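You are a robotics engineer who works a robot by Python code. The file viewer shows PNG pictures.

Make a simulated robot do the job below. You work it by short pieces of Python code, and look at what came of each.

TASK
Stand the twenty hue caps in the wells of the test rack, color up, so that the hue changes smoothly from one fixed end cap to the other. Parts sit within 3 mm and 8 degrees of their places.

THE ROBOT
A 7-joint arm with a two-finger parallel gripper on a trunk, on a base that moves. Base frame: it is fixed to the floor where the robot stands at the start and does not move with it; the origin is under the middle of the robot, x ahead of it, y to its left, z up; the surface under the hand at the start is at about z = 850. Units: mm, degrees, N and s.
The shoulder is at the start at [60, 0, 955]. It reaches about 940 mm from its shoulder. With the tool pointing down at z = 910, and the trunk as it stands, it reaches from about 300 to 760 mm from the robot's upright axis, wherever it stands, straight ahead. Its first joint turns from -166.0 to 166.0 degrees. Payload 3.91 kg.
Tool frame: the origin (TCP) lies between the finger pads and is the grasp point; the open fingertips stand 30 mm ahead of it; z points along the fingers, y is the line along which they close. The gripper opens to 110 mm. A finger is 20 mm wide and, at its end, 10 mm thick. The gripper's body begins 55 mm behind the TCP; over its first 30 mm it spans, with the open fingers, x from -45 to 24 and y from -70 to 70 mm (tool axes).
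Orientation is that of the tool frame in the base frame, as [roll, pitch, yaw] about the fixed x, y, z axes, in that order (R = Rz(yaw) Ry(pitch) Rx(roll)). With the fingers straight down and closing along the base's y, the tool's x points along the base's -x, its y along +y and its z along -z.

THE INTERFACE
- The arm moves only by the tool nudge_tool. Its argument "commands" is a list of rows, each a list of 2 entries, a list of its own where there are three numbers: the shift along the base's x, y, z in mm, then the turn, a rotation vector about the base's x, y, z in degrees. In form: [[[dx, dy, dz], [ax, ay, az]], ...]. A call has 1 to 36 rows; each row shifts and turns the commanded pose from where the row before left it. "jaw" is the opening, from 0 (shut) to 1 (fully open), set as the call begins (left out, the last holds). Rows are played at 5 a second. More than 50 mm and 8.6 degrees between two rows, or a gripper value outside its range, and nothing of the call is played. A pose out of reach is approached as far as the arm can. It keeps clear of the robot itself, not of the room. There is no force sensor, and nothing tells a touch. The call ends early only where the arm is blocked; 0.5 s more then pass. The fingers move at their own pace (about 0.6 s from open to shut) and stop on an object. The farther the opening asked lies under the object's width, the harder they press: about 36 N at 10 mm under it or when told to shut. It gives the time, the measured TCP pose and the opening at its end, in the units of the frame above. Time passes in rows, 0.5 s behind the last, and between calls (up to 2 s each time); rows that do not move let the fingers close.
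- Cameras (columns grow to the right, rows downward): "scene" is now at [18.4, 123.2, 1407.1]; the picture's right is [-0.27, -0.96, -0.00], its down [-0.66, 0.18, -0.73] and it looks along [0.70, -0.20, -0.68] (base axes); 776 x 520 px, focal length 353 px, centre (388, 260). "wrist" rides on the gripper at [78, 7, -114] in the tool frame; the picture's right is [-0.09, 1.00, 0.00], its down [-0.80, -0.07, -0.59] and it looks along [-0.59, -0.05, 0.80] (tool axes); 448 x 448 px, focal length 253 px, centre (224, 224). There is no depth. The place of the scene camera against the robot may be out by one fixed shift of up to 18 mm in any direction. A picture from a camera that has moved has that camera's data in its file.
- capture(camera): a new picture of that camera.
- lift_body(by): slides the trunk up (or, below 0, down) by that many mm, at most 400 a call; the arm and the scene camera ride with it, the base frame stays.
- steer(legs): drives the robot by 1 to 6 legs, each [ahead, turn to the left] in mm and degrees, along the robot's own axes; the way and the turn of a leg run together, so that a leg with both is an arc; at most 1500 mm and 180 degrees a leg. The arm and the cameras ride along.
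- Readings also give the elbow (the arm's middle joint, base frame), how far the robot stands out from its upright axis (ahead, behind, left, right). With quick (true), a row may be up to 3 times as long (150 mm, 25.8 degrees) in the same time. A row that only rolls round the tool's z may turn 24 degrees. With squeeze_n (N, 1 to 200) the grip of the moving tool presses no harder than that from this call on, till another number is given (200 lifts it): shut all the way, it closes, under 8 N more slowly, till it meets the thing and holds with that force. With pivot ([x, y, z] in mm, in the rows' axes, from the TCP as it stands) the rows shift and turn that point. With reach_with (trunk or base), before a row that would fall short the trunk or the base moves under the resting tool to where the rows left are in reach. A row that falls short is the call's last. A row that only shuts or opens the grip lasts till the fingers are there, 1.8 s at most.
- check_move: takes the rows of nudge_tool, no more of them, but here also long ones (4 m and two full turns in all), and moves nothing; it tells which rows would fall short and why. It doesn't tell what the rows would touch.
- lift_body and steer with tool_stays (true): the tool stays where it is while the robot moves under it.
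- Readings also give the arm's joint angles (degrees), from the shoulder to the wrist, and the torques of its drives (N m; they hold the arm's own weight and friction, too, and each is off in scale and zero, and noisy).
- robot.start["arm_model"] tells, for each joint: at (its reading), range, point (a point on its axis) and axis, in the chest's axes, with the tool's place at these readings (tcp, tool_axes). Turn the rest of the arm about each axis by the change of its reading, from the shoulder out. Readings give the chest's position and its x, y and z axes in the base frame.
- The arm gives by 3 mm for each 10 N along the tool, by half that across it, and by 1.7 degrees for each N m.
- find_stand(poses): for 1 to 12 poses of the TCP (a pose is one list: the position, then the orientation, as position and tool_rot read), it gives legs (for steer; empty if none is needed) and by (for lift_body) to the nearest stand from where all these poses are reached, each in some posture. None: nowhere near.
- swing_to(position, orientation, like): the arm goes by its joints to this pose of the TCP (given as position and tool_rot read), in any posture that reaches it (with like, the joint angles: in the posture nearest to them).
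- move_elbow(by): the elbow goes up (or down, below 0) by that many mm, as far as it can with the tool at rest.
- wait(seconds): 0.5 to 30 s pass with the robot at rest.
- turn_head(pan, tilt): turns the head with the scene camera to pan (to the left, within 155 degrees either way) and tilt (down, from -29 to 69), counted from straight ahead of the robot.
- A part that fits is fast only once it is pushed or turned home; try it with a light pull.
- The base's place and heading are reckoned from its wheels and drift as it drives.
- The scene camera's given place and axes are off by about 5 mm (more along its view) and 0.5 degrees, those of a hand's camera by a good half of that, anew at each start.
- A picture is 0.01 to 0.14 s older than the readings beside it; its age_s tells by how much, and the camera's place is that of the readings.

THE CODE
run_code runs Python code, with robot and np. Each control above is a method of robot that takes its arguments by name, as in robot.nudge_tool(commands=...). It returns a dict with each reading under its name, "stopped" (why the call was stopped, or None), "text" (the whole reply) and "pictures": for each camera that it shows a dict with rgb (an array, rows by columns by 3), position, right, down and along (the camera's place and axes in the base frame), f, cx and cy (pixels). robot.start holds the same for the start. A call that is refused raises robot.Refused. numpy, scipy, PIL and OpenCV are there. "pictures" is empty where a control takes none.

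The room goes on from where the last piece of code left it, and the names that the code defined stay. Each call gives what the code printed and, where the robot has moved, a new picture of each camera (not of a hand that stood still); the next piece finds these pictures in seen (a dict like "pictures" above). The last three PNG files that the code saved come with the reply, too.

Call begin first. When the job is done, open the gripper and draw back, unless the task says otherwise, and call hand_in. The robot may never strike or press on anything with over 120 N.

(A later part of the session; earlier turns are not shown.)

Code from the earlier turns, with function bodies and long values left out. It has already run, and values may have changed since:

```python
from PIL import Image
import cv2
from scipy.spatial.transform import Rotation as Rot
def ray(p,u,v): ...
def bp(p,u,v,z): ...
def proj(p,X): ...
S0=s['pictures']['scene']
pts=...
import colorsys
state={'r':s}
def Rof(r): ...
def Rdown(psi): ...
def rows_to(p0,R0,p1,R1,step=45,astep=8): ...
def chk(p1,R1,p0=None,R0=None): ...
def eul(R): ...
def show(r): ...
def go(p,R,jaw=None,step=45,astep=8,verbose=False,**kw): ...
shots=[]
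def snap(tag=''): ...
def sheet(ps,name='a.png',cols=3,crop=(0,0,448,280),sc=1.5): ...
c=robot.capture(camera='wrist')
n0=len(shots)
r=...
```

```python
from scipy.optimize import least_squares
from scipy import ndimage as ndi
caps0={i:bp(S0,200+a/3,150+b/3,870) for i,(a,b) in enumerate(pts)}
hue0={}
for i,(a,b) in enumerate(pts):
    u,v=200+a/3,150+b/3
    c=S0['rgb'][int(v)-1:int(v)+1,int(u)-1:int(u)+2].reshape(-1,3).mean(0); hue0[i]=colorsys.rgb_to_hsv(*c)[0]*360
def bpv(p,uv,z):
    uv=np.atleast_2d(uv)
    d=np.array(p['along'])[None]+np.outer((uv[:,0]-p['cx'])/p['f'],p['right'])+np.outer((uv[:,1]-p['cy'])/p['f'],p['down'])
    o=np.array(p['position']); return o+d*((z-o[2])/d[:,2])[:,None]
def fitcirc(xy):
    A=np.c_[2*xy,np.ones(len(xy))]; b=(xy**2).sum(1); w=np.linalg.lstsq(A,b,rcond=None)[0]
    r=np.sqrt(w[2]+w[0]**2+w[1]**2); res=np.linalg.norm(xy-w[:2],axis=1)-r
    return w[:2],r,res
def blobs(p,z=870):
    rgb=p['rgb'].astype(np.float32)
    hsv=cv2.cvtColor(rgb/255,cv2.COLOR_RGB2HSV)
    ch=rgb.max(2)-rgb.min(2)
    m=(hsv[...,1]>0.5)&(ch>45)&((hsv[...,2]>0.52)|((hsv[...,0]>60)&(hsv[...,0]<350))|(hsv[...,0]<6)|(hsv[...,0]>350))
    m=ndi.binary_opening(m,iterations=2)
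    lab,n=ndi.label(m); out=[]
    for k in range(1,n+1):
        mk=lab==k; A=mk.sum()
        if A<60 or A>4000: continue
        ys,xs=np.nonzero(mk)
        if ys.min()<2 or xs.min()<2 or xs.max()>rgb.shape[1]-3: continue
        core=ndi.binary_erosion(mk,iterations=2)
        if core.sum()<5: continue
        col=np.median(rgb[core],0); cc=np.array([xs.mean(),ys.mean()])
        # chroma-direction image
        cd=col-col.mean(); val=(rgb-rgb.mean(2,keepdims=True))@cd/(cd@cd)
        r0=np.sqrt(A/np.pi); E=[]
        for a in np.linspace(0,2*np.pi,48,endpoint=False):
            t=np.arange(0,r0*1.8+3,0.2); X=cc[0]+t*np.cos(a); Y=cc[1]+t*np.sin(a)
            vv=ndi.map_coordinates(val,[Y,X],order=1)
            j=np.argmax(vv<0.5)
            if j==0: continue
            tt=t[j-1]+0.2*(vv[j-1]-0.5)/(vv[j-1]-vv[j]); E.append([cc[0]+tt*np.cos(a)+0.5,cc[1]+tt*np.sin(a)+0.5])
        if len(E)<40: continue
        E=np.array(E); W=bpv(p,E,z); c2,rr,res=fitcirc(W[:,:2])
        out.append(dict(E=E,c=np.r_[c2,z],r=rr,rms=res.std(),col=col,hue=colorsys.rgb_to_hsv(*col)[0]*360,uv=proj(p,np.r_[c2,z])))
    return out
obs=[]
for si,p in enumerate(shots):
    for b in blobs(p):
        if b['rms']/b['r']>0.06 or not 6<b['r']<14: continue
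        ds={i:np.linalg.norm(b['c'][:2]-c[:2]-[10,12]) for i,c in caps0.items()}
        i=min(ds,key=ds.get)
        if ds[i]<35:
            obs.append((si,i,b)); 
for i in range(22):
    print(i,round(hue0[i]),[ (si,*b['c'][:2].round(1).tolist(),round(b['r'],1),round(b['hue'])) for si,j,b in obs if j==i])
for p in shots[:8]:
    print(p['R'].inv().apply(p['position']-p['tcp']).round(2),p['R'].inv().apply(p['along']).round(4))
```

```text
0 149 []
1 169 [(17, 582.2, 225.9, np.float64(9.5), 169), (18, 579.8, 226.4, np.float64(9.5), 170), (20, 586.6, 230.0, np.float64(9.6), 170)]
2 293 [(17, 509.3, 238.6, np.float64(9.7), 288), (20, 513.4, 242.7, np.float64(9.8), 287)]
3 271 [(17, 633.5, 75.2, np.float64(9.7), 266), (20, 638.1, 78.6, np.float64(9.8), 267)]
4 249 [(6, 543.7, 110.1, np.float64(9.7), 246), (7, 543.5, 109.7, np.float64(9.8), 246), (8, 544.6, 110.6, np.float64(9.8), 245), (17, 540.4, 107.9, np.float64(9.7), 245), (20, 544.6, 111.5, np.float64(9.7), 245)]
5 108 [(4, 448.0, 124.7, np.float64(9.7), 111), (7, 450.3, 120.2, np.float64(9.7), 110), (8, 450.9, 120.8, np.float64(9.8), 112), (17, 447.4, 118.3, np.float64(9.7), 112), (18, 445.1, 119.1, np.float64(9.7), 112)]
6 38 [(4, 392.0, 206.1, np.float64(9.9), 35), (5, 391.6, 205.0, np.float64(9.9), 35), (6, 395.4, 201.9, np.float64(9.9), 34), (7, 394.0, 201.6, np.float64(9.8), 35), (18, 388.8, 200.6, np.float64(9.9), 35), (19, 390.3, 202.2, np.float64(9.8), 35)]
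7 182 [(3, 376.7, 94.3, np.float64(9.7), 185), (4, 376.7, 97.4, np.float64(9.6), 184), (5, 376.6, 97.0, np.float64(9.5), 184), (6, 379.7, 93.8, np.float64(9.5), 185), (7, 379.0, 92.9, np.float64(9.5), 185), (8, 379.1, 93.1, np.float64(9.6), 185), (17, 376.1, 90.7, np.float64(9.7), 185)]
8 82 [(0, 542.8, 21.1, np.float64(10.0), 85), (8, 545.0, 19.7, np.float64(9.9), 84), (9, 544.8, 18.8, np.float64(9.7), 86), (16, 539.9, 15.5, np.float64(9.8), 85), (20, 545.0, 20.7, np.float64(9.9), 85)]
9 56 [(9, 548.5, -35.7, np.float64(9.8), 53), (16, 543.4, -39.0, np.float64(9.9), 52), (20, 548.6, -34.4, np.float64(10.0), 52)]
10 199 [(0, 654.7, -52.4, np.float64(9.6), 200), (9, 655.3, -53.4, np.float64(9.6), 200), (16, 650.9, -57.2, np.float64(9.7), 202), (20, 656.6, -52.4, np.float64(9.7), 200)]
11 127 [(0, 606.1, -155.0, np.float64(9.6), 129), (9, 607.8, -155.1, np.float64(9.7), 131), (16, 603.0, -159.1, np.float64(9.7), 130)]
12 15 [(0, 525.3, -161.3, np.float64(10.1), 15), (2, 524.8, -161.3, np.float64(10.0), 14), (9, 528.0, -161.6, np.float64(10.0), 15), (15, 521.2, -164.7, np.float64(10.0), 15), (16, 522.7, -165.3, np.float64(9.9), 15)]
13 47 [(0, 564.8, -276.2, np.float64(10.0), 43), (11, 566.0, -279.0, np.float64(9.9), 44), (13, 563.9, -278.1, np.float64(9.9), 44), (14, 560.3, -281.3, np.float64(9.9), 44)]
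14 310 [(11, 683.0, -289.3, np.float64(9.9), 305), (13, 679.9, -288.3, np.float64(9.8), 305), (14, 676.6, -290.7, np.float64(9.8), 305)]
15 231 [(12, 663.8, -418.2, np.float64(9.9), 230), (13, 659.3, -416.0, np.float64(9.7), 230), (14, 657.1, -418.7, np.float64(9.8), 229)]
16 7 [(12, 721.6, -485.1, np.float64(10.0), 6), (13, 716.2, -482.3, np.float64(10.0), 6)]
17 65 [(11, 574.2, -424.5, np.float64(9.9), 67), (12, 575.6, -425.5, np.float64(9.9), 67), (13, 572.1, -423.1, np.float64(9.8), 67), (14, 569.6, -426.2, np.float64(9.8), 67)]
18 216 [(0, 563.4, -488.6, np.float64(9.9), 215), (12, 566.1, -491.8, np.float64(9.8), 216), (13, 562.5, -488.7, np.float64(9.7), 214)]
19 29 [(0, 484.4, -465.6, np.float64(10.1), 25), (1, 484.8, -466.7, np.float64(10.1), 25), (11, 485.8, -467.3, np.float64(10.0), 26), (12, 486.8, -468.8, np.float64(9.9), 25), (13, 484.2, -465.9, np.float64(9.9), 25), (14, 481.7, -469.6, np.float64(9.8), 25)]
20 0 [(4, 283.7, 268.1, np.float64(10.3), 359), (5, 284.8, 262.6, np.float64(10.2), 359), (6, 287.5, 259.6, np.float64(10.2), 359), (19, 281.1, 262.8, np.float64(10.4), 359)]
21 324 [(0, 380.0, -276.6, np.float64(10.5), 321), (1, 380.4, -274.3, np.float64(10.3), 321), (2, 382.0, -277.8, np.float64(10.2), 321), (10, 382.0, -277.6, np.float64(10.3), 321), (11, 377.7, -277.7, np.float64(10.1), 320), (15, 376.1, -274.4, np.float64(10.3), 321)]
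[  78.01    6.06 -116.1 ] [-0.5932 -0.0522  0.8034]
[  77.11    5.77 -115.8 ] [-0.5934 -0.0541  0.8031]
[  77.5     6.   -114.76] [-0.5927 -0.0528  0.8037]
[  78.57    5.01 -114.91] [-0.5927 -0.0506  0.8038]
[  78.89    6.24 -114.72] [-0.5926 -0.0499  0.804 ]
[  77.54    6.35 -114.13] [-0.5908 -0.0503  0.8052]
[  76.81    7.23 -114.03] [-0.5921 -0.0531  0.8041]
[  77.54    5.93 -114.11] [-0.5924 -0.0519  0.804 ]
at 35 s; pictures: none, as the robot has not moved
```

```python
def camR(p): return np.stack([p['right'],p['down'],p['along']],1)
def orth(M):
    U,_,Vt=np.linalg.svd(M); return U@Vt
def corr(p,cal):
    q=dict(p); M=orth(camR(p))
    q['position']=np.array(p['position'])+M@cal[:3]
    M2=M@Rot.from_rotvec(cal[3:6],degrees=True).as_matrix()
    q['right'],q['down'],q['along']=M2.T; q['f']=p['f']*(1+cal[6]); return q
def BA(obs,shots,usef=True,usek=False,verbose=True):
    ids=sorted({i for _,i,_ in obs}); ix={i:k for k,i in enumerate(ids)}
    ss=sorted({si for si,_,_ in obs}); sx={i:k for k,i in enumerate(ss)}
    x0=np.r_[np.zeros(8),870,875,np.concatenate([np.mean([b['c'][:2] for _,j,b in obs if j==i],0) for i in ids]),np.zeros(6*len(ss))]
    n1=10+2*len(ids)
    def f(x):
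        cal=x[:7].copy()
        res=[]; Q={}
        for si in ss:
            e=x[n1+6*sx[si]:n1+6*sx[si]+6]; Q[si]=corr(shots[si],cal+np.r_[e,0])
        for si,i,b in obs:
            X=np.r_[x[10+2*ix[i]:12+2*ix[i]],x[9] if i>=20 else x[8]]
            uv=proj(Q[si],X); d=(uv-224)/253.4; uv=224+(uv-224)*(1+x[7]*(d@d))
            res+=list((uv-b['uv'])/0.25)
        e=x[n1:].reshape(-1,6)
        return np.r_[res,(e[:,:3]/0.4).ravel(),(e[:,3:]/0.1).ravel(),x[:3]/4,x[3:6]/0.6,x[6]/(0.02 if usef else 1e-5),x[7]/(0.05 if usek else 1e-5)]
    o=least_squares(f,x0,loss='soft_l1',f_scale=2)
    x=o.x; sd=np.sqrt(np.diag(np.linalg.inv(o.jac.T@o.jac)))
    if verbose:
        print('cal',x[:10].round(3),'\n sd',sd[:10].round(3),'cost',round(o.cost,1),'rms px',(o.fun[:2*len(obs)].std()*0.25).round(3),'shot e',x[n1:].reshape(-1,6).std(0).round(2))
    return x[:7],x[7],x[8],x[9],{i:x[10+2*ix[i]:12+2*ix[i]] for i in ids}
for uf,uk in [(False,False),(True,False),(True,True)]:
    out=BA(obs,shots,uf,uk)
    print({i:v.round(1).tolist() for i,v in out[4].items() if i in (20,21,16,2)})
for k in range(4):
    r=robot.wait(seconds=0.5); c=robot.capture(camera='wrist'); p=c['pictures']['wrist']
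    print(r['position'],r['tool_rot'],p['position'],Rof(r).inv().apply(p['position']-np.array(r['position'])).round(2))
state['r']=r
print(c['text'])
```

```text
cal [-2.48600e+00 -2.43000e-01 -7.20000e-01 -1.28000e-01 -1.01000e-01
  1.27000e-01 -0.00000e+00  0.00000e+00  8.69337e+02  8.77755e+02] 
 sd [0.264 2.389 3.22  0.086 0.058 0.053 0.    0.    4.011 4.026] cost 51.6 rms px 0.112 shot e [0.3  0.26 0.41 0.07 0.08 0.07]
{2: [511.9, 240.7], 16: [718.4, -485.9], 20: [284.0, 260.2], 21: [378.9, -276.7]}
cal [-2.50400e+00 -6.00000e-02 -6.15000e-01 -1.22000e-01 -9.80000e-02
  1.28000e-01 -1.00000e-03  0.00000e+00  8.69611e+02  8.78042e+02] 
 sd [2.650e-01 2.409e+00 3.221e+00 8.700e-02 5.800e-02 5.300e-02 3.000e-03
 0.000e+00 4.036e+00 4.054e+00] cost 51.5 rms px 0.111 shot e [0.3  0.26 0.42 0.07 0.08 0.07]
{2: [511.9, 240.7], 16: [718.4, -486.0], 20: [284.1, 260.2], 21: [378.9, -276.7]}
cal [-2.50900e+00 -8.30000e-02 -6.27000e-01 -1.19000e-01 -9.70000e-02
  1.29000e-01 -1.00000e-03  0.00000e+00  8.69548e+02  8.77961e+02] 
 sd [2.670e-01 2.413e+00 3.222e+00 8.800e-02 5.900e-02 5.300e-02 3.000e-03
 2.000e-03 4.052e+00 4.079e+00] cost 51.5 rms px 0.111 shot e [0.3  0.26 0.42 0.07 0.08 0.07]
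{2: [511.9, 240.7], 16: [718.4, -486.0], 20: [284.1, 260.2], 21: [378.9, -276.8]}
[561.2, 152.4, 1020.7] [179.5, -0.1, 179.9] [ 484.6  156.7 1135.7] [  76.81    5.17 -114.83]
[561.2, 152.4, 1020.7] [179.5, -0.1, 179.9] [ 484.5  156.7 1135.7] [  76.91    5.17 -114.83]
[561.2, 152.4, 1020.7] [179.5, -0.1, 179.9] [ 484.5  156.7 1135.7] [  76.91    5.17 -114.83]
[561.2, 152.4, 1020.7] [179.5, -0.1, 179.9] [ 484.5  156.7 1135.7] [  76.91    5.17 -114.83]
taken
at 37 s; pictures: scene, wrist
```

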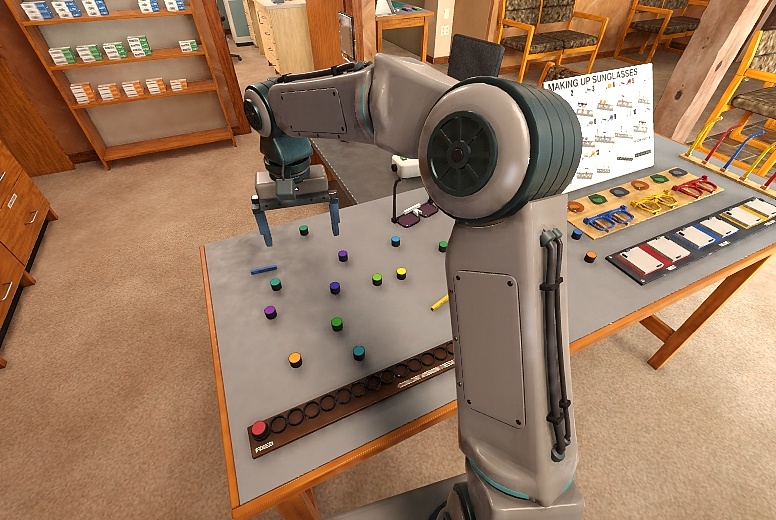

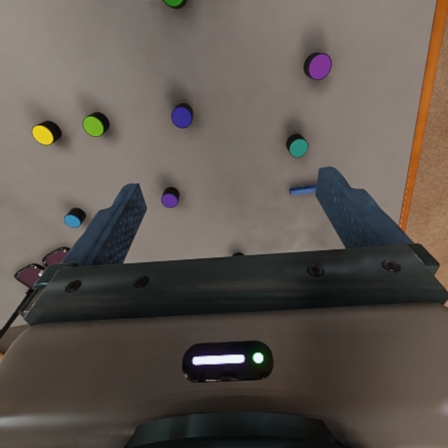

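```python
n0=len(shots)
def tilt(psi,ax,ay): return Rdown(psi)*Rot.from_euler('xy',[ax,ay],degrees=True)
for p,R in [((470,110,960),tilt(0,0,30)),((470,130,970),tilt(0,28,10)),((470,110,970),tilt(0,-28,10)),((480,130,970),tilt(0,0,-22)),
            ((430,110,970),tilt(-80,0,30)),((420,110,970),tilt(-80,28,10)),((440,110,970),tilt(-80,-28,10)),((430,90,970),tilt(-80,0,-22)),((400,120,950),Rdown(-80))]:
    r=go(p,R,verbose=True); r=robot.wait(seconds=0.5); state['r']=r; snap()
sheet(shots[n0:],'c.png',cols=3,sc=1.1)
def collect(s0,ref):
    o=[]
    for si in range(s0,len(shots)):
        for b in blobs(shots[si]):
            if b['rms']/b['r']>0.05 or not 8<b['r']<12: continue
            ds={i:np.linalg.norm(b['c'][:2]-c[:2]) for i,c in ref.items()}
            i=min(ds,key=ds.get)
            if ds[i]<15: o.append((si,i,b))
    return o
obs+=collect(n0,out[4])
out=BA(obs,shots,False,False); print(len(obs))
```

```text
go [470 110 960] err [ 0.9 -1.5 -0.5] 0.41 [17.8, 31.9, 41.9, 93.7, -8.9, 89.7, 27.3] 110.0
go [470 130 970] err [0.4 0.8 1.1] 0.32 [1.2, 25.5, 37.7, 99.1, -32.0, 87.7, 43.6] 110.0
go [470 110 970] err [-0.7  0.   1.5] 0.28 [38.8, 20.0, 49.1, 109.8, 16.1, 62.8, 3.4] 110.0
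go [480 130 970] err [ 0.2  1.3 -0.5] 0.15 [21.1, 4.8, 44.0, 122.1, -20.4, 35.5, 36.8] 110.0
go [430 110 970] err [ 0.2 -1.3 -1. ] 0.22 [31.1, 8.7, 35.0, 119.7, 29.1, 60.1, 67.6] 110.0
go [420 110 970] err [-1.2 -1.8 -0.5] 0.29 [17.3, 21.3, 36.1, 104.5, 1.0, 84.7, 97.2] 110.0
go [440 110 970] err [ 0.1  1.2 -0.3] 0.28 [22.2, -6.8, 32.5, 134.1, 28.3, 25.6, 70.5] 110.0
go [430  90 970] err [ 0.  -0.3  0.5] 0.39 [23.0, 10.8, 52.7, 117.3, -31.4, 67.7, 125.1] 110.0
go [400 120 950] err [ 0.1  0.7 -3.4] 0.14 [32.8, 4.8, 54.6, 123.9, -5.1, 53.4, 104.9] 110.0
cal [-2.59200e+00  1.03000e-01 -1.01600e+00 -1.15000e-01 -1.25000e-01
  1.56000e-01 -0.00000e+00  0.00000e+00  8.69531e+02  8.78060e+02] 
 sd [0.208 0.359 0.382 0.059 0.046 0.045 0.    0.    0.458 0.575] cost 75.2 rms px 0.103 shot e [0.36 0.27 0.47 0.06 0.08 0.07]
127
at 57 s; pictures: scene, wrist, c.png
```

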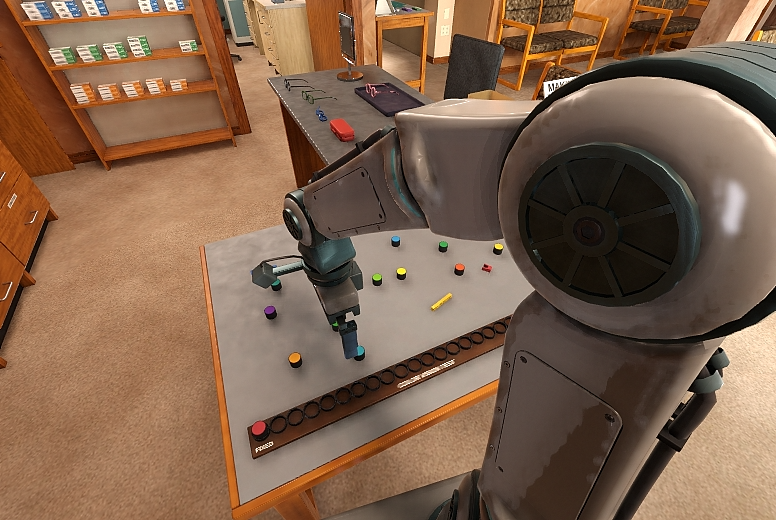

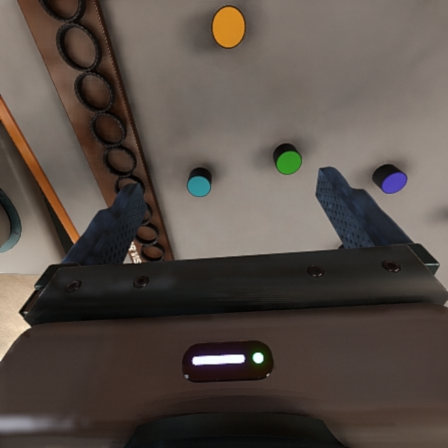

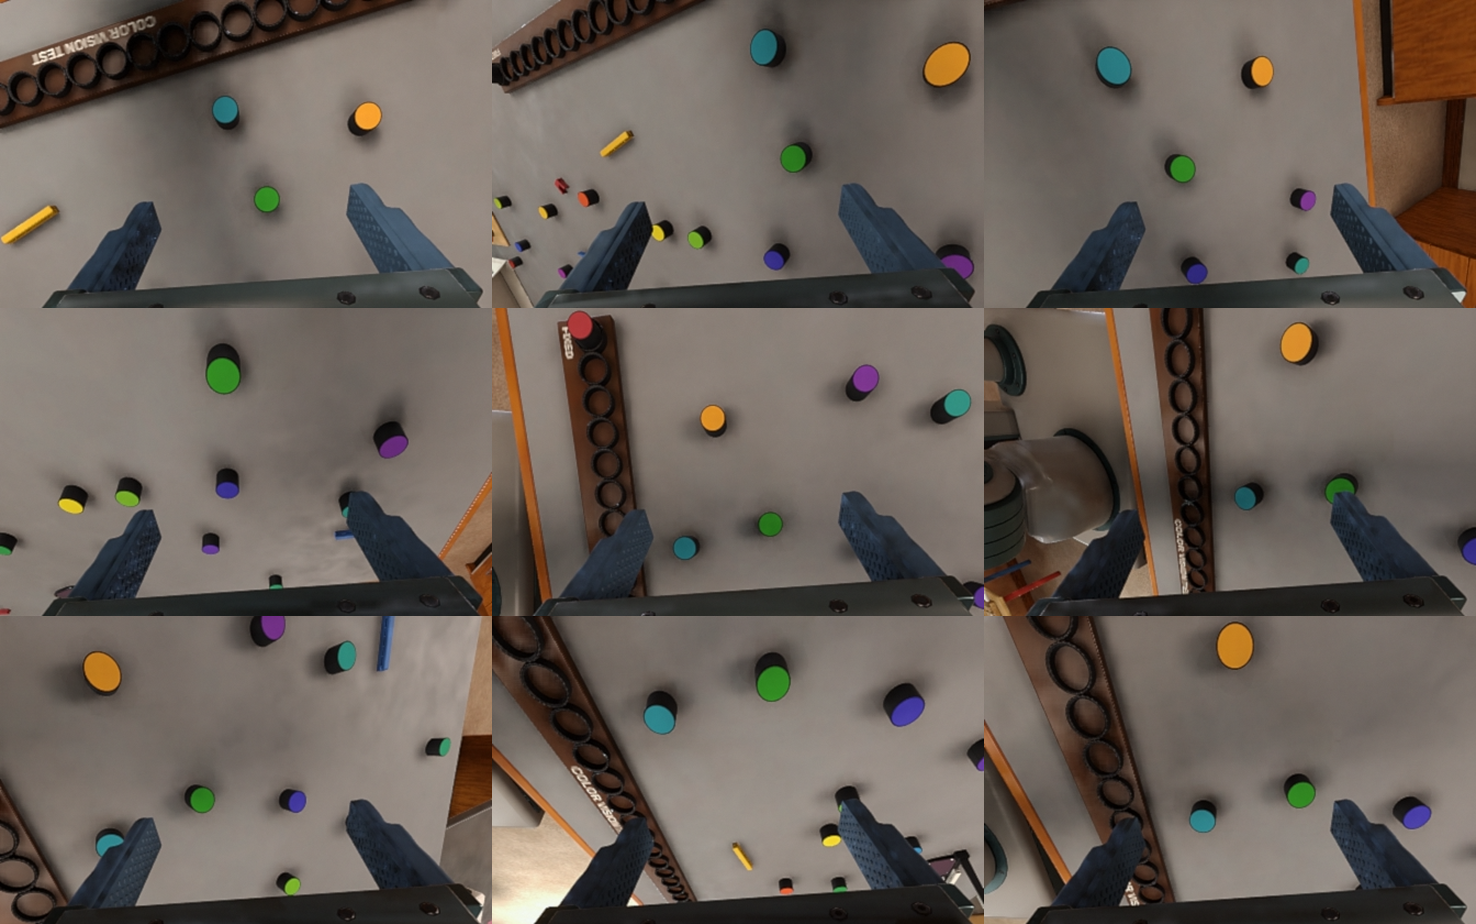

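```python
cal,_,ZT,ZF,CP=out
print({i:v.round(1).tolist() for i,v in CP.items()})
A,B=CP[20],CP[21]; L=np.linalg.norm(B-A); U=(B-A)/L; N=np.array([-U[1],U[0]]); print(L,L/21,np.degrees(np.arctan2(U[1],U[0])),N)
wells=[A+(B-A)*k/21 for k in range(22)]
# mean camera-in-tool
Mct=orth(np.mean([p['R'].inv().as_matrix()@orth(camR(p)) for p in shots],0)); tct=np.mean([p['R'].inv().apply(p['position']-p['tcp']) for p in shots],0)
print(Mct.round(4),tct.round(2),np.std([p['R'].inv().apply(p['position']-p['tcp']) for p in shots],0))
def circ(c,z,r,n=60):
    a=np.linspace(0,2*np.pi,n); return np.c_[c[0]+r*np.cos(a),c[1]+r*np.sin(a),np.full(n,z)]
def overlay(p,curves,box,sc=6,gamma=0.6):
    q=corr(p,cal); im=(255*(p['rgb']/255.)**gamma).astype(np.uint8)
    im=np.array(Image.fromarray(im).crop(box).resize(((box[2]-box[0])*sc,(box[3]-box[1])*sc),Image.BICUBIC))
    for X,col in curves:
        uv=(proj(q,X)-box[:2])*sc-0.5
        for a in uv:
            if np.abs(a).max()<5000: cv2.circle(im,(int(round(a[0])),int(round(a[1]))),1,col,-1)
    return im
p=shots[-5]
cur=[(circ(w,864,11.3),(0,255,0)) for w in wells[1:8]]+[(circ(A,ZF,10.5),(0,255,255))]
i1=overlay(p,cur,(40,0,180,200))
p=shots[-1]
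cur=[(circ(w,864,11.3),(0,255,0)) for w in wells[1:8]]
i2=overlay(p,cur,(20,0,160,200))
Image.fromarray(np.hstack([i1,i2])).save('d.png')
p=shots[-2]
cur=[(circ(CP[k],z,10.5),(255,0,0)) for k in (5,7,4) for z in (850,ZT)]
Image.fromarray(overlay(p,cur,(120,20,420,130),sc=6)).save('e.png')
```

```text
{1: [585.9, 227.7], 2: [512.5, 240.7], 3: [636.8, 75.5], 4: [543.2, 108.8], 5: [449.6, 119.6], 6: [393.1, 201.8], 7: [377.6, 92.2], 8: [543.3, 17.8], 9: [546.7, -37.3], 10: [654.9, -55.8], 11: [606.3, -158.4], 12: [525.5, -164.5], 13: [564.4, -279.6], 14: [681.8, -290.0], 15: [660.9, -419.0], 16: [718.5, -486.3], 17: [572.5, -426.1], 18: [562.8, -492.4], 19: [483.6, -469.2], 20: [284.3, 260.2], 21: [378.9, -276.8]}
545.2810427480509 25.96576394038338 -80.00883450466965 [0.98483452 0.17349633]
[[-8.810e-02 -8.010e-01 -5.921e-01]
 [ 9.961e-01 -7.110e-02 -5.210e-02]
 [-4.000e-04 -5.944e-01  8.042e-01]] [  78.01    6.51 -114.58] [0.92977315 0.80495328 0.96704125]
at 57 s; pictures: d.png, e.png
```

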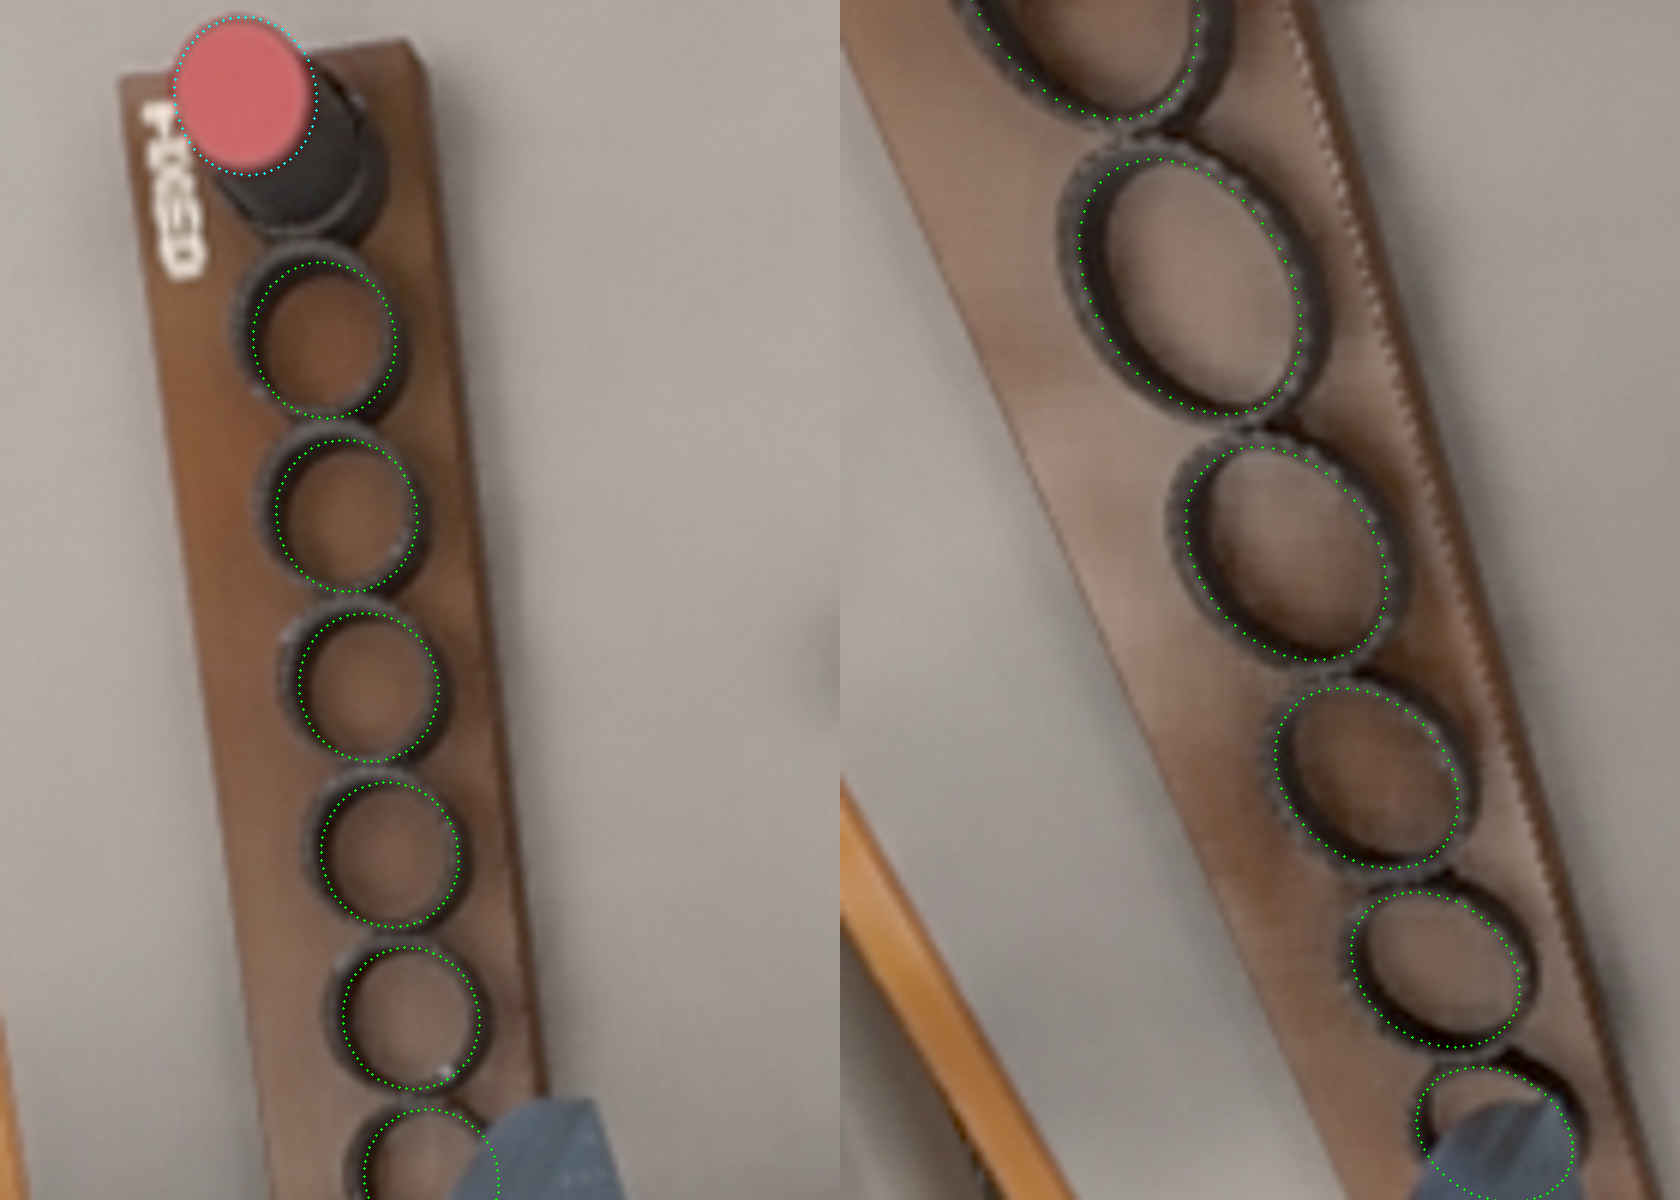

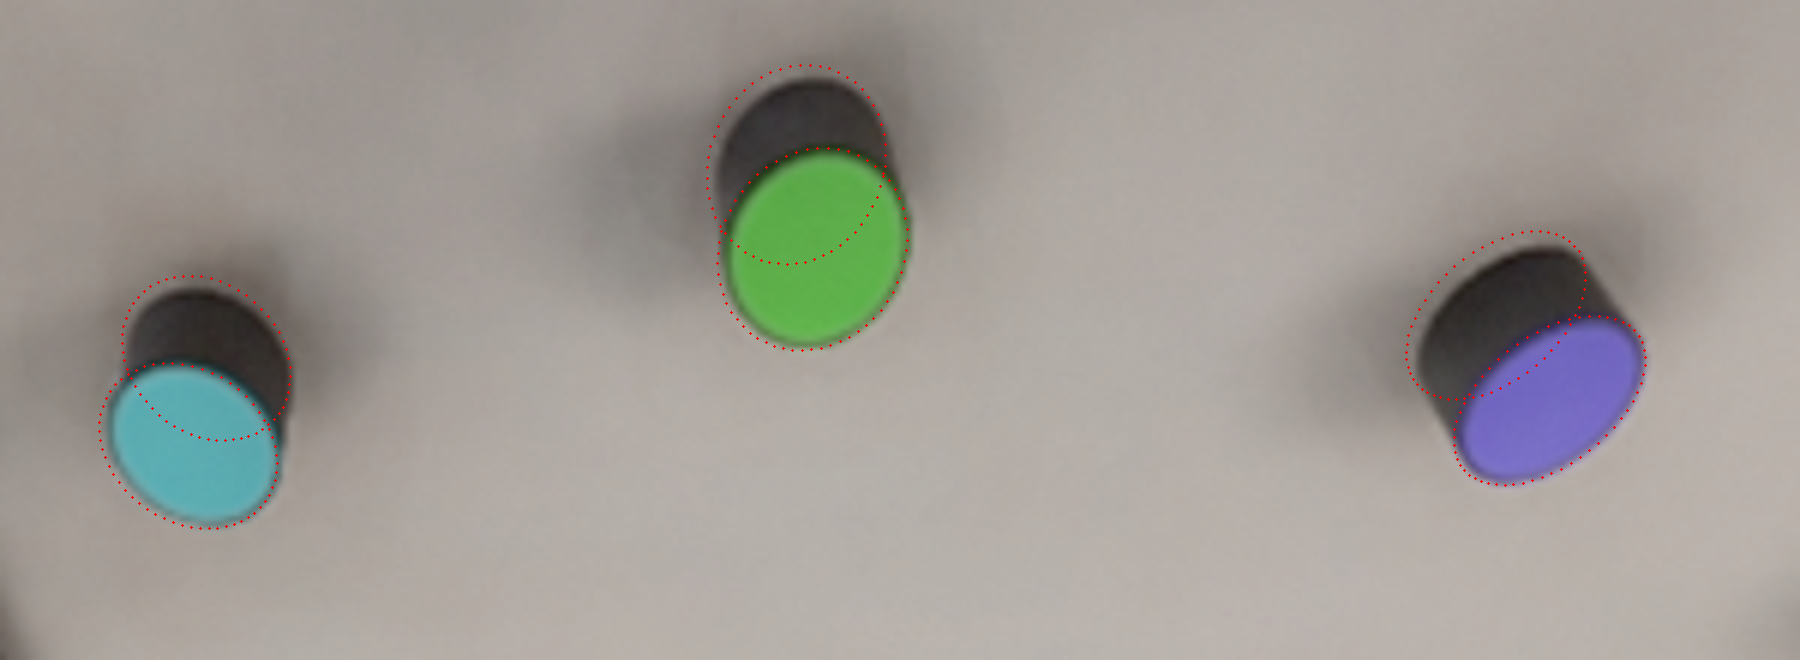

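```python
def toolpose(p):
    R=orth(camR(p))@Mct.T; return np.array(p['position'])-R@tct, Rot.from_matrix(R)
def nud(d,rv=(0,0,0),**kw):
    r=robot.nudge_tool(commands=[[list(map(float,d)),list(map(float,rv))]],**kw); state['r']=r; return r
ims=[]
for j in (1.0,0.4,0.19):
    r=robot.nudge_tool(commands=[[[0,0,0],[0,0,0]]]*4,jaw=j); state['r']=r; p=snap()
    t,R=toolpose(p); g=r['finger_gap']/2
    print(r['position'],t.round(2),r['finger_gap'],list(r['pictures'].keys()))
    cur=[]
    for sg in (-1,1):
        cur.append((t+R.apply(np.c_[np.linspace(-10,10,15),np.full(15,sg*g),np.full(15,30)]),(255,0,0)))
        cur.append((t+R.apply(np.c_[np.full(15,10),np.full(15,sg*g),np.linspace(0,30,15)]),(0,255,0)))
        cur.append((t+R.apply(np.c_[np.full(15,-10),np.full(15,sg*g),np.linspace(0,30,15)]),(255,255,0)))
    ims.append(overlay(p,cur,(90,150,370,260),sc=5))
Image.fromarray(np.vstack(ims)).save('f.png')
prev=t
for d in [(0,0,0),(0.5,0,0),(0.5,0,0),(0.5,0,0),(-0.5,0,0),(-0.5,0,0),(0,0.5,0),(0,0.5,0),(0,-0.5,0),(0,-0.5,0),(0,0,3),(0,0,-3),(0,0,0)]:
    r=nud(d); p=snap(); t,R=toolpose(p)
    bl=[b for b in blobs(corr(p,cal),ZT) if np.linalg.norm(b['c'][:2]-CP[7])<8]
    print(d,r['position'],t.round(2),(t-prev).round(2),(R*Rdown(-80).inv()).as_rotvec(degrees=True).round(2),[(b['c'][:2]-CP[7]).round(2) for b in bl]); prev=t
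```

```text
[400.3, 120.5, 946.7] [400.85 119.69 948.35] 110.0 []
[400.4, 120.7, 946.6] [400.84 119.87 948.17] 44.1 []
[400.4, 120.7, 946.5] [400.93 119.85 948.08] 20.9 []
(0, 0, 0) [400.4, 120.7, 946.5] [400.93 119.85 948.08] [ 0.  0. -0.] [-0.19  0.03 -0.1 ] []
(0.5, 0, 0) [400.4, 120.7, 946.5] [400.93 119.85 948.08] [-0. -0.  0.] [-0.19  0.03 -0.11] []
(0.5, 0, 0) [401.2, 118.8, 947.2] [400.72 119.33 947.02] [-0.21 -0.52 -1.06] [-0.16  0.14 -0.02] [array([-5.2 ,  2.24])]
(0.5, 0, 0) [401.1, 118.9, 947.2] [400.64 119.42 947.12] [-0.08  0.09  0.11] [-0.16  0.13 -0.03] [array([-5.5 ,  2.28])]
(-0.5, 0, 0) [401.0, 118.9, 947.3] [400.66 119.42 947.13] [ 0.02 -0.01  0.01] [-0.17  0.12 -0.03] [array([-5.49,  2.23])]
(-0.5, 0, 0) [401.0, 118.9, 947.3] [400.56 119.42 947.13] [-0.1 -0.   0. ] [-0.16  0.12 -0.03] [array([-5.53,  2.29])]
(0, 0.5, 0) [399.9, 120.5, 948.1] [400.57 118.81 948.01] [ 0.01 -0.6   0.88] [-0.21  0.02 -0.1 ] []
(0, 0.5, 0) [400.6, 121.6, 947.7] [399.35 120.81 947.51] [-1.21  2.   -0.5 ] [-0.07  0.03 -0.02] []
(0, -0.5, 0) [399.8, 120.1, 948.0] [401.41 119.54 947.98] [ 2.06 -1.28  0.47] [-0.2   0.04 -0.18] []
(0, -0.5, 0) [399.8, 120.1, 947.9] [401.41 119.54 947.88] [ 0.  -0.  -0.1] [-0.2   0.04 -0.18] []
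(0, 0, 3) [399.8, 119.3, 950.3] [400.68 118.68 951.48] [-0.73 -0.85  3.6 ] [-0.12  0.08 -0.14] [array([-3.35,  1.56])]
(0, 0, -3) [400.3, 119.2, 947.4] [401.13 117.98 948.29] [ 0.45 -0.7  -3.19] [-0.13  0.03 -0.11] [array([-4.45,  1.09])]
(0, 0, 0) [400.2, 119.2, 947.6] [401.06 117.99 948.49] [-0.07  0.    0.2 ] [-0.12  0.01 -0.12] [array([-4.64,  0.92])]
at 66 s; pictures: scene, wrist, f.png
```

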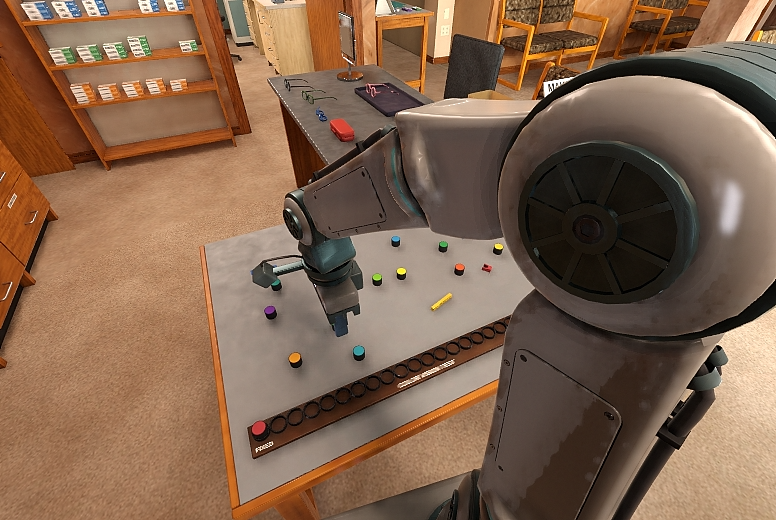

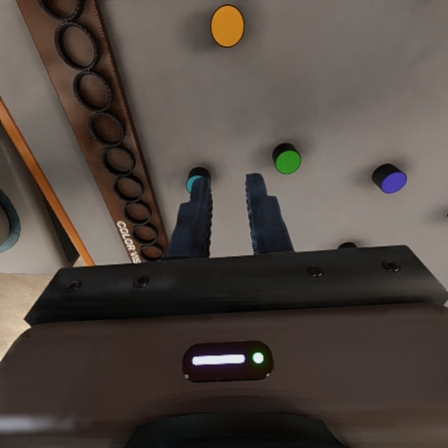

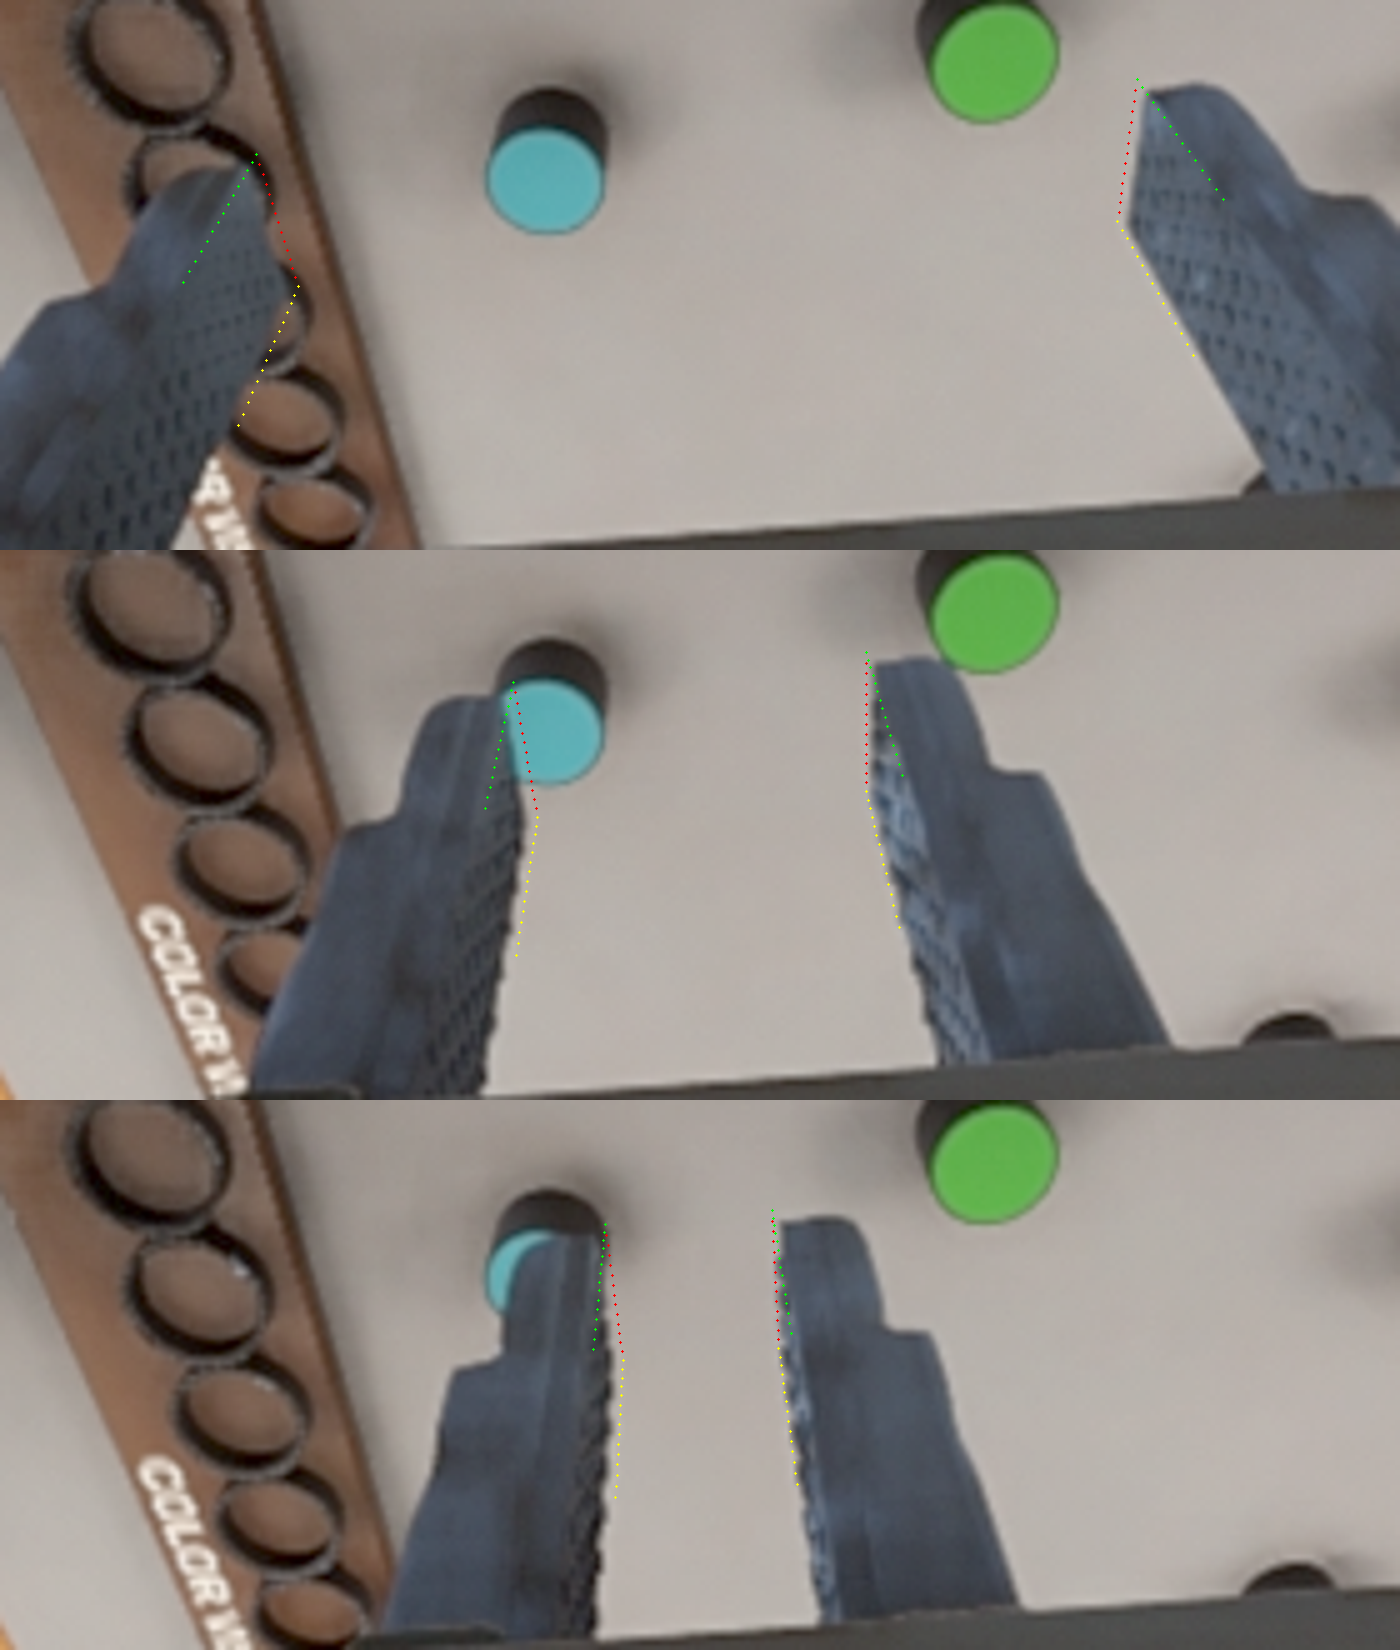

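```python
def shiftcam(q,e):
    # e: world translation (3) and world rotation (3, deg) of the camera
    q2=dict(q); q2['position']=q['position']+e[:3]
    M=Rot.from_rotvec(e[3:6],degrees=True).as_matrix()@camR(q); q2['right'],q2['down'],q2['along']=M.T; return q2
tc_true=tct+Mct@cal[:3]; Mc_true=Mct@Rot.from_rotvec(cal[3:6],degrees=True).as_matrix()
def tool_from(q):
    R=camR(q)@Mc_true.T; return q['position']-R@tc_true, Rot.from_matrix(R)
def loc_caps(p,ids):
    q=corr(p,cal); O=[]
    for b in blobs(q,ZT):
        for i in ids:
            if np.linalg.norm(b['c'][:2]-CP[i])<5 and b['rms']<0.3: O.append((np.r_[CP[i],ZT],b['uv']))
    f=lambda e: np.r_[np.concatenate([(proj(shiftcam(q,e),X)-uv)/0.1 for X,uv in O]),e[:3]/1.0,e[3:]/0.08]
    e=least_squares(f,np.zeros(6)).x
    return shiftcam(q,e),len(O)
prev=None
for p,d in zip(shots[-13:],[(0,0,0),(0.5,0,0),(0.5,0,0),(0.5,0,0),(-0.5,0,0),(-0.5,0,0),(0,0.5,0),(0,0.5,0),(0,-0.5,0),(0,-0.5,0),(0,0,3),(0,0,-3),(0,0,0)]):
    q,n=loc_caps(p,[4,5,6]); t,R=tool_from(q)
    print(d,n,t.round(2),None if prev is None else (t-prev).round(2),(R*Rdown(-80).inv()).as_rotvec(degrees=True).round(2)); prev=t
```

```text
(0, 0, 0) 3 [400.32 119.82 947.97] None [-0.19  0.04 -0.14]
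(0.5, 0, 0) 3 [400.32 119.83 947.96] [-0.    0.   -0.01] [-0.19  0.04 -0.14]
(0.5, 0, 0) 3 [401.05 119.64 947.95] [ 0.73 -0.19 -0.02] [-0.16  0.09 -0.13]
(0.5, 0, 0) 3 [401.28 119.58 947.86] [ 0.23 -0.05 -0.09] [-0.17  0.08 -0.13]
(-0.5, 0, 0) 3 [401.34 119.58 947.86] [ 0.05 -0.    0.  ] [-0.17  0.07 -0.13]
(-0.5, 0, 0) 3 [401.33 119.58 947.89] [-0.01  0.    0.03] [-0.17  0.06 -0.13]
(0, 0.5, 0) 3 [400.86 119.71 947.7 ] [-0.47  0.13 -0.19] [-0.19  0.01 -0.16]
(0, 0.5, 0) 3 [400.4  120.28 947.61] [-0.46  0.58 -0.08] [-0.08 -0.   -0.15]
(0, -0.5, 0) 3 [400.51 120.63 947.64] [0.11 0.35 0.03] [-0.17  0.05 -0.14]
(0, -0.5, 0) 3 [400.4  120.14 947.61] [-0.11 -0.49 -0.03] [-0.18  0.05 -0.16]
(0, 0, 3) 3 [401.03 118.99 950.72] [ 0.64 -1.15  3.11] [-0.11  0.05 -0.15]
(0, 0, -3) 3 [401.08 119.03 947.99] [ 0.04  0.05 -2.73] [-0.1   0.03 -0.12]
(0, 0, 0) 3 [400.98 119.07 947.9 ] [-0.09  0.04 -0.09] [-0.1   0.01 -0.13]
at 66 s; pictures: none, as the robot has not moved
```

```python
G=dict(ri=11.3,ro=13.3,zt=864.5,zf=860.)
def feat(p):
    a=p['rgb'].astype(np.float32)
    return a[...,0]-0.5*a[...,2]
def wellpts(q,ks,G,W=None):
    W=wells if W is None else W
    P=[];Nn=[];S=[];K=[];T=[]
    for k in ks:
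        c=W[k]; v=c-q['position'][:2]; obl=np.linalg.norm(v)/(q['position'][2]-862); v=v/np.linalg.norm(v)
        for th in np.linspace(0,2*np.pi,36,endpoint=False):
            n=np.array([np.cos(th),np.sin(th)]); nv=n@v
            if obl>0.15 and abs(nv)<0.25: continue
            P.append(np.r_[c+n*G['ri'],G['zt'] if nv<0 else G['zf']]);Nn.append(np.r_[n,0]);S.append(-1);K.append(k);T.append(0 if nv<0 else 1)
            if abs(n@U)<0.65:
                P.append(np.r_[c+n*G['ro'],G['zf'] if nv<0 else G['zt']]);Nn.append(np.r_[n,0]);S.append(1);K.append(k);T.append(2 if nv<0 else 3)
    return np.array(P),np.array(Nn),np.array(S),np.array(K),np.array(T)
def fingermask(gap,cap=False):
    # pixels hidden by the fingers / gripper body / held cap
    q=dict(position=tc_true,right=Mc_true[:,0],down=Mc_true[:,1],along=Mc_true[:,2],f=253.4,cx=224,cy=224)
    m=np.zeros((448,448),np.uint8); g=gap/2
    for sg in (-1,1):
        X=[[x,sg*y,z] for x in (-12,12) for y,z in ((g-1.5,31.5),(g+12,31.5),(g+19,5),(g-1.5,-60),(g+24,-60))]
        cv2.fillConvexPoly(m,cv2.convexHull(proj(q,X).astype(np.int32)),1)
    if cap:
        X=np.vstack([circ((0,0),z,13) for z in (18,41)]); cv2.fillConvexPoly(m,cv2.convexHull(proj(q,X).astype(np.int32)),1)
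    m[240:]=1; return m
def welledges(p,q,ks,G,cap=False,rng=1.8):
    P,Nn,S,K,T=wellpts(q,ks,G); F=feat(p); m=fingermask(p['gap'],cap)
    t=np.arange(-rng-0.6,rng+0.61,0.1); out=[]
    for X,n,sg,k,ty in zip(P,Nn,S,K,T):
        if (X-q['position'])@q['along']<30: continue
        uv=proj(q,X[None]+t[:,None]*n[None])
        if uv.min()<2 or uv.max()>445 or m[uv[:,1].astype(int),uv[:,0].astype(int)].any(): continue
        vv=ndi.map_coordinates(F,[uv[:,1]-0.5,uv[:,0]-0.5],order=1)
        g=sg*ndi.gaussian_filter1d(vv,3,order=1); g2=g[6:-6]; j=np.argmax(g2)
        if j==0 or j==len(g2)-1 or g2[j]<0.5: continue
        jj=j+6; dd=0.5*(g[jj-1]-g[jj+1])/(g[jj-1]-2*g[jj]+g[jj+1]); tt=t[jj]+0.1*dd
        out.append((proj(q,X+tt*n),k,ty,tt))
    return out
def edge_res(q,E,G,W=None):
    W=np.array(wells if W is None else W)
    uv=np.array([e[0] for e in E]); k=np.array([e[1] for e in E]); ty=np.array([e[2] for e in E])
    z=np.where((ty==0)|(ty==3),G['zt'],G['zf']); r=np.where(ty<2,G['ri'],G['ro'])
    X=bpv(q,uv,z); return np.linalg.norm(X[:,:2]-W[k],axis=1)-r
data=[]
for si,p in enumerate(shots[:31]):
    q=corr(p,cal)
    ks=[k for k in range(1,21) if np.linalg.norm(np.r_[wells[k],862]-q['position'])<290]
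    if not ks: continue
    E=welledges(p,q,ks,G)
    if len(E)>80: data.append((si,q,E))
def f(x):
    G2=dict(ri=x[0],ro=x[1],zt=x[2],zf=x[3]); a=A+x[4:6]; b=B+x[6:8]; W=[a+(b-a)*k/21 for k in range(22)]
    res=[]
    for n,(si,q,E) in enumerate(data):
        e=x[8+6*n:14+6*n]; res.append(edge_res(shiftcam(q,e),E,G2,W)/0.5); res.append(e[:3]/0.5); res.append(e[3:]/0.08)
    return np.concatenate(res)
o=least_squares(f,np.r_[11.3,13.3,864.5,860,np.zeros(4+6*len(data))],loss='soft_l1',f_scale=0.7)
print(o.x[:8].round(2),np.median(np.abs(o.fun))*0.5)
for n,(si,q,E) in enumerate(data): print(si,len(E),o.x[8+6*n:14+6*n].round(2))
p=shots[-1]; q=corr(p,cal); E=welledges(p,q,range(1,12),G)
im=np.clip(feat(p)*2.5,0,255).astype(np.uint8); im=cv2.cvtColor(cv2.resize(im[:200,:200],None,fx=6,fy=6,interpolation=cv2.INTER_CUBIC),cv2.COLOR_GRAY2RGB)
for e in E: cv2.circle(im,tuple(int(v) for v in e[0]*6),2,(255,0,0) if e[2]<2 else (0,255,0),-1)
Image.fromarray(im).save('g.png')
```

```text
[1.0710e+01 1.3030e+01 8.6508e+02 8.6033e+02 2.9000e-01 9.0000e-02
 2.6000e-01 6.8000e-01] 0.1773559351587508
1 235 [-0.04  0.6  -1.06  0.02 -0.01 -0.  ]
2 458 [-0.51  1.   -0.04 -0.06 -0.01 -0.01]
3 525 [ 0.28  0.33 -0.24  0.01 -0.08 -0.1 ]
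4 321 [ 0.72 -1.62  0.23 -0.   -0.03 -0.06]
5 240 [ 0.46  0.53  1.72  0.02 -0.04 -0.05]
6 199 [ 0.13  0.32  0.33  0.02 -0.01  0.07]
7 180 [ 0.03 -0.11 -0.25  0.04 -0.28  0.09]
9 112 [-0.13  0.    0.04  0.04  0.01  0.12]
15 167 [ 0.17 -0.15  0.24 -0.01 -0.03  0.01]
18 140 [-0.17  0.22 -0.35  0.01 -0.32 -0.05]
19 115 [ 0.17 -0.5   0.14 -0.03 -0.01  0.02]
21 190 [-0.25 -0.02  0.13  0.01  0.02 -0.01]
25 151 [ 0.28  0.05 -0.45  0.02 -0.1   0.03]
26 259 [-0.07 -0.38  0.09 -0.03 -0.03  0.02]
28 229 [-1.08 -0.54  0.06  0.01 -0.02  0.15]
29 222 [-0.2  -0.13 -0.11 -0.01 -0.01 -0.02]
30 218 [-0.13 -0.09 -0.03 -0.01 -0.   -0.02]
at 66 s; pictures: g.png
```

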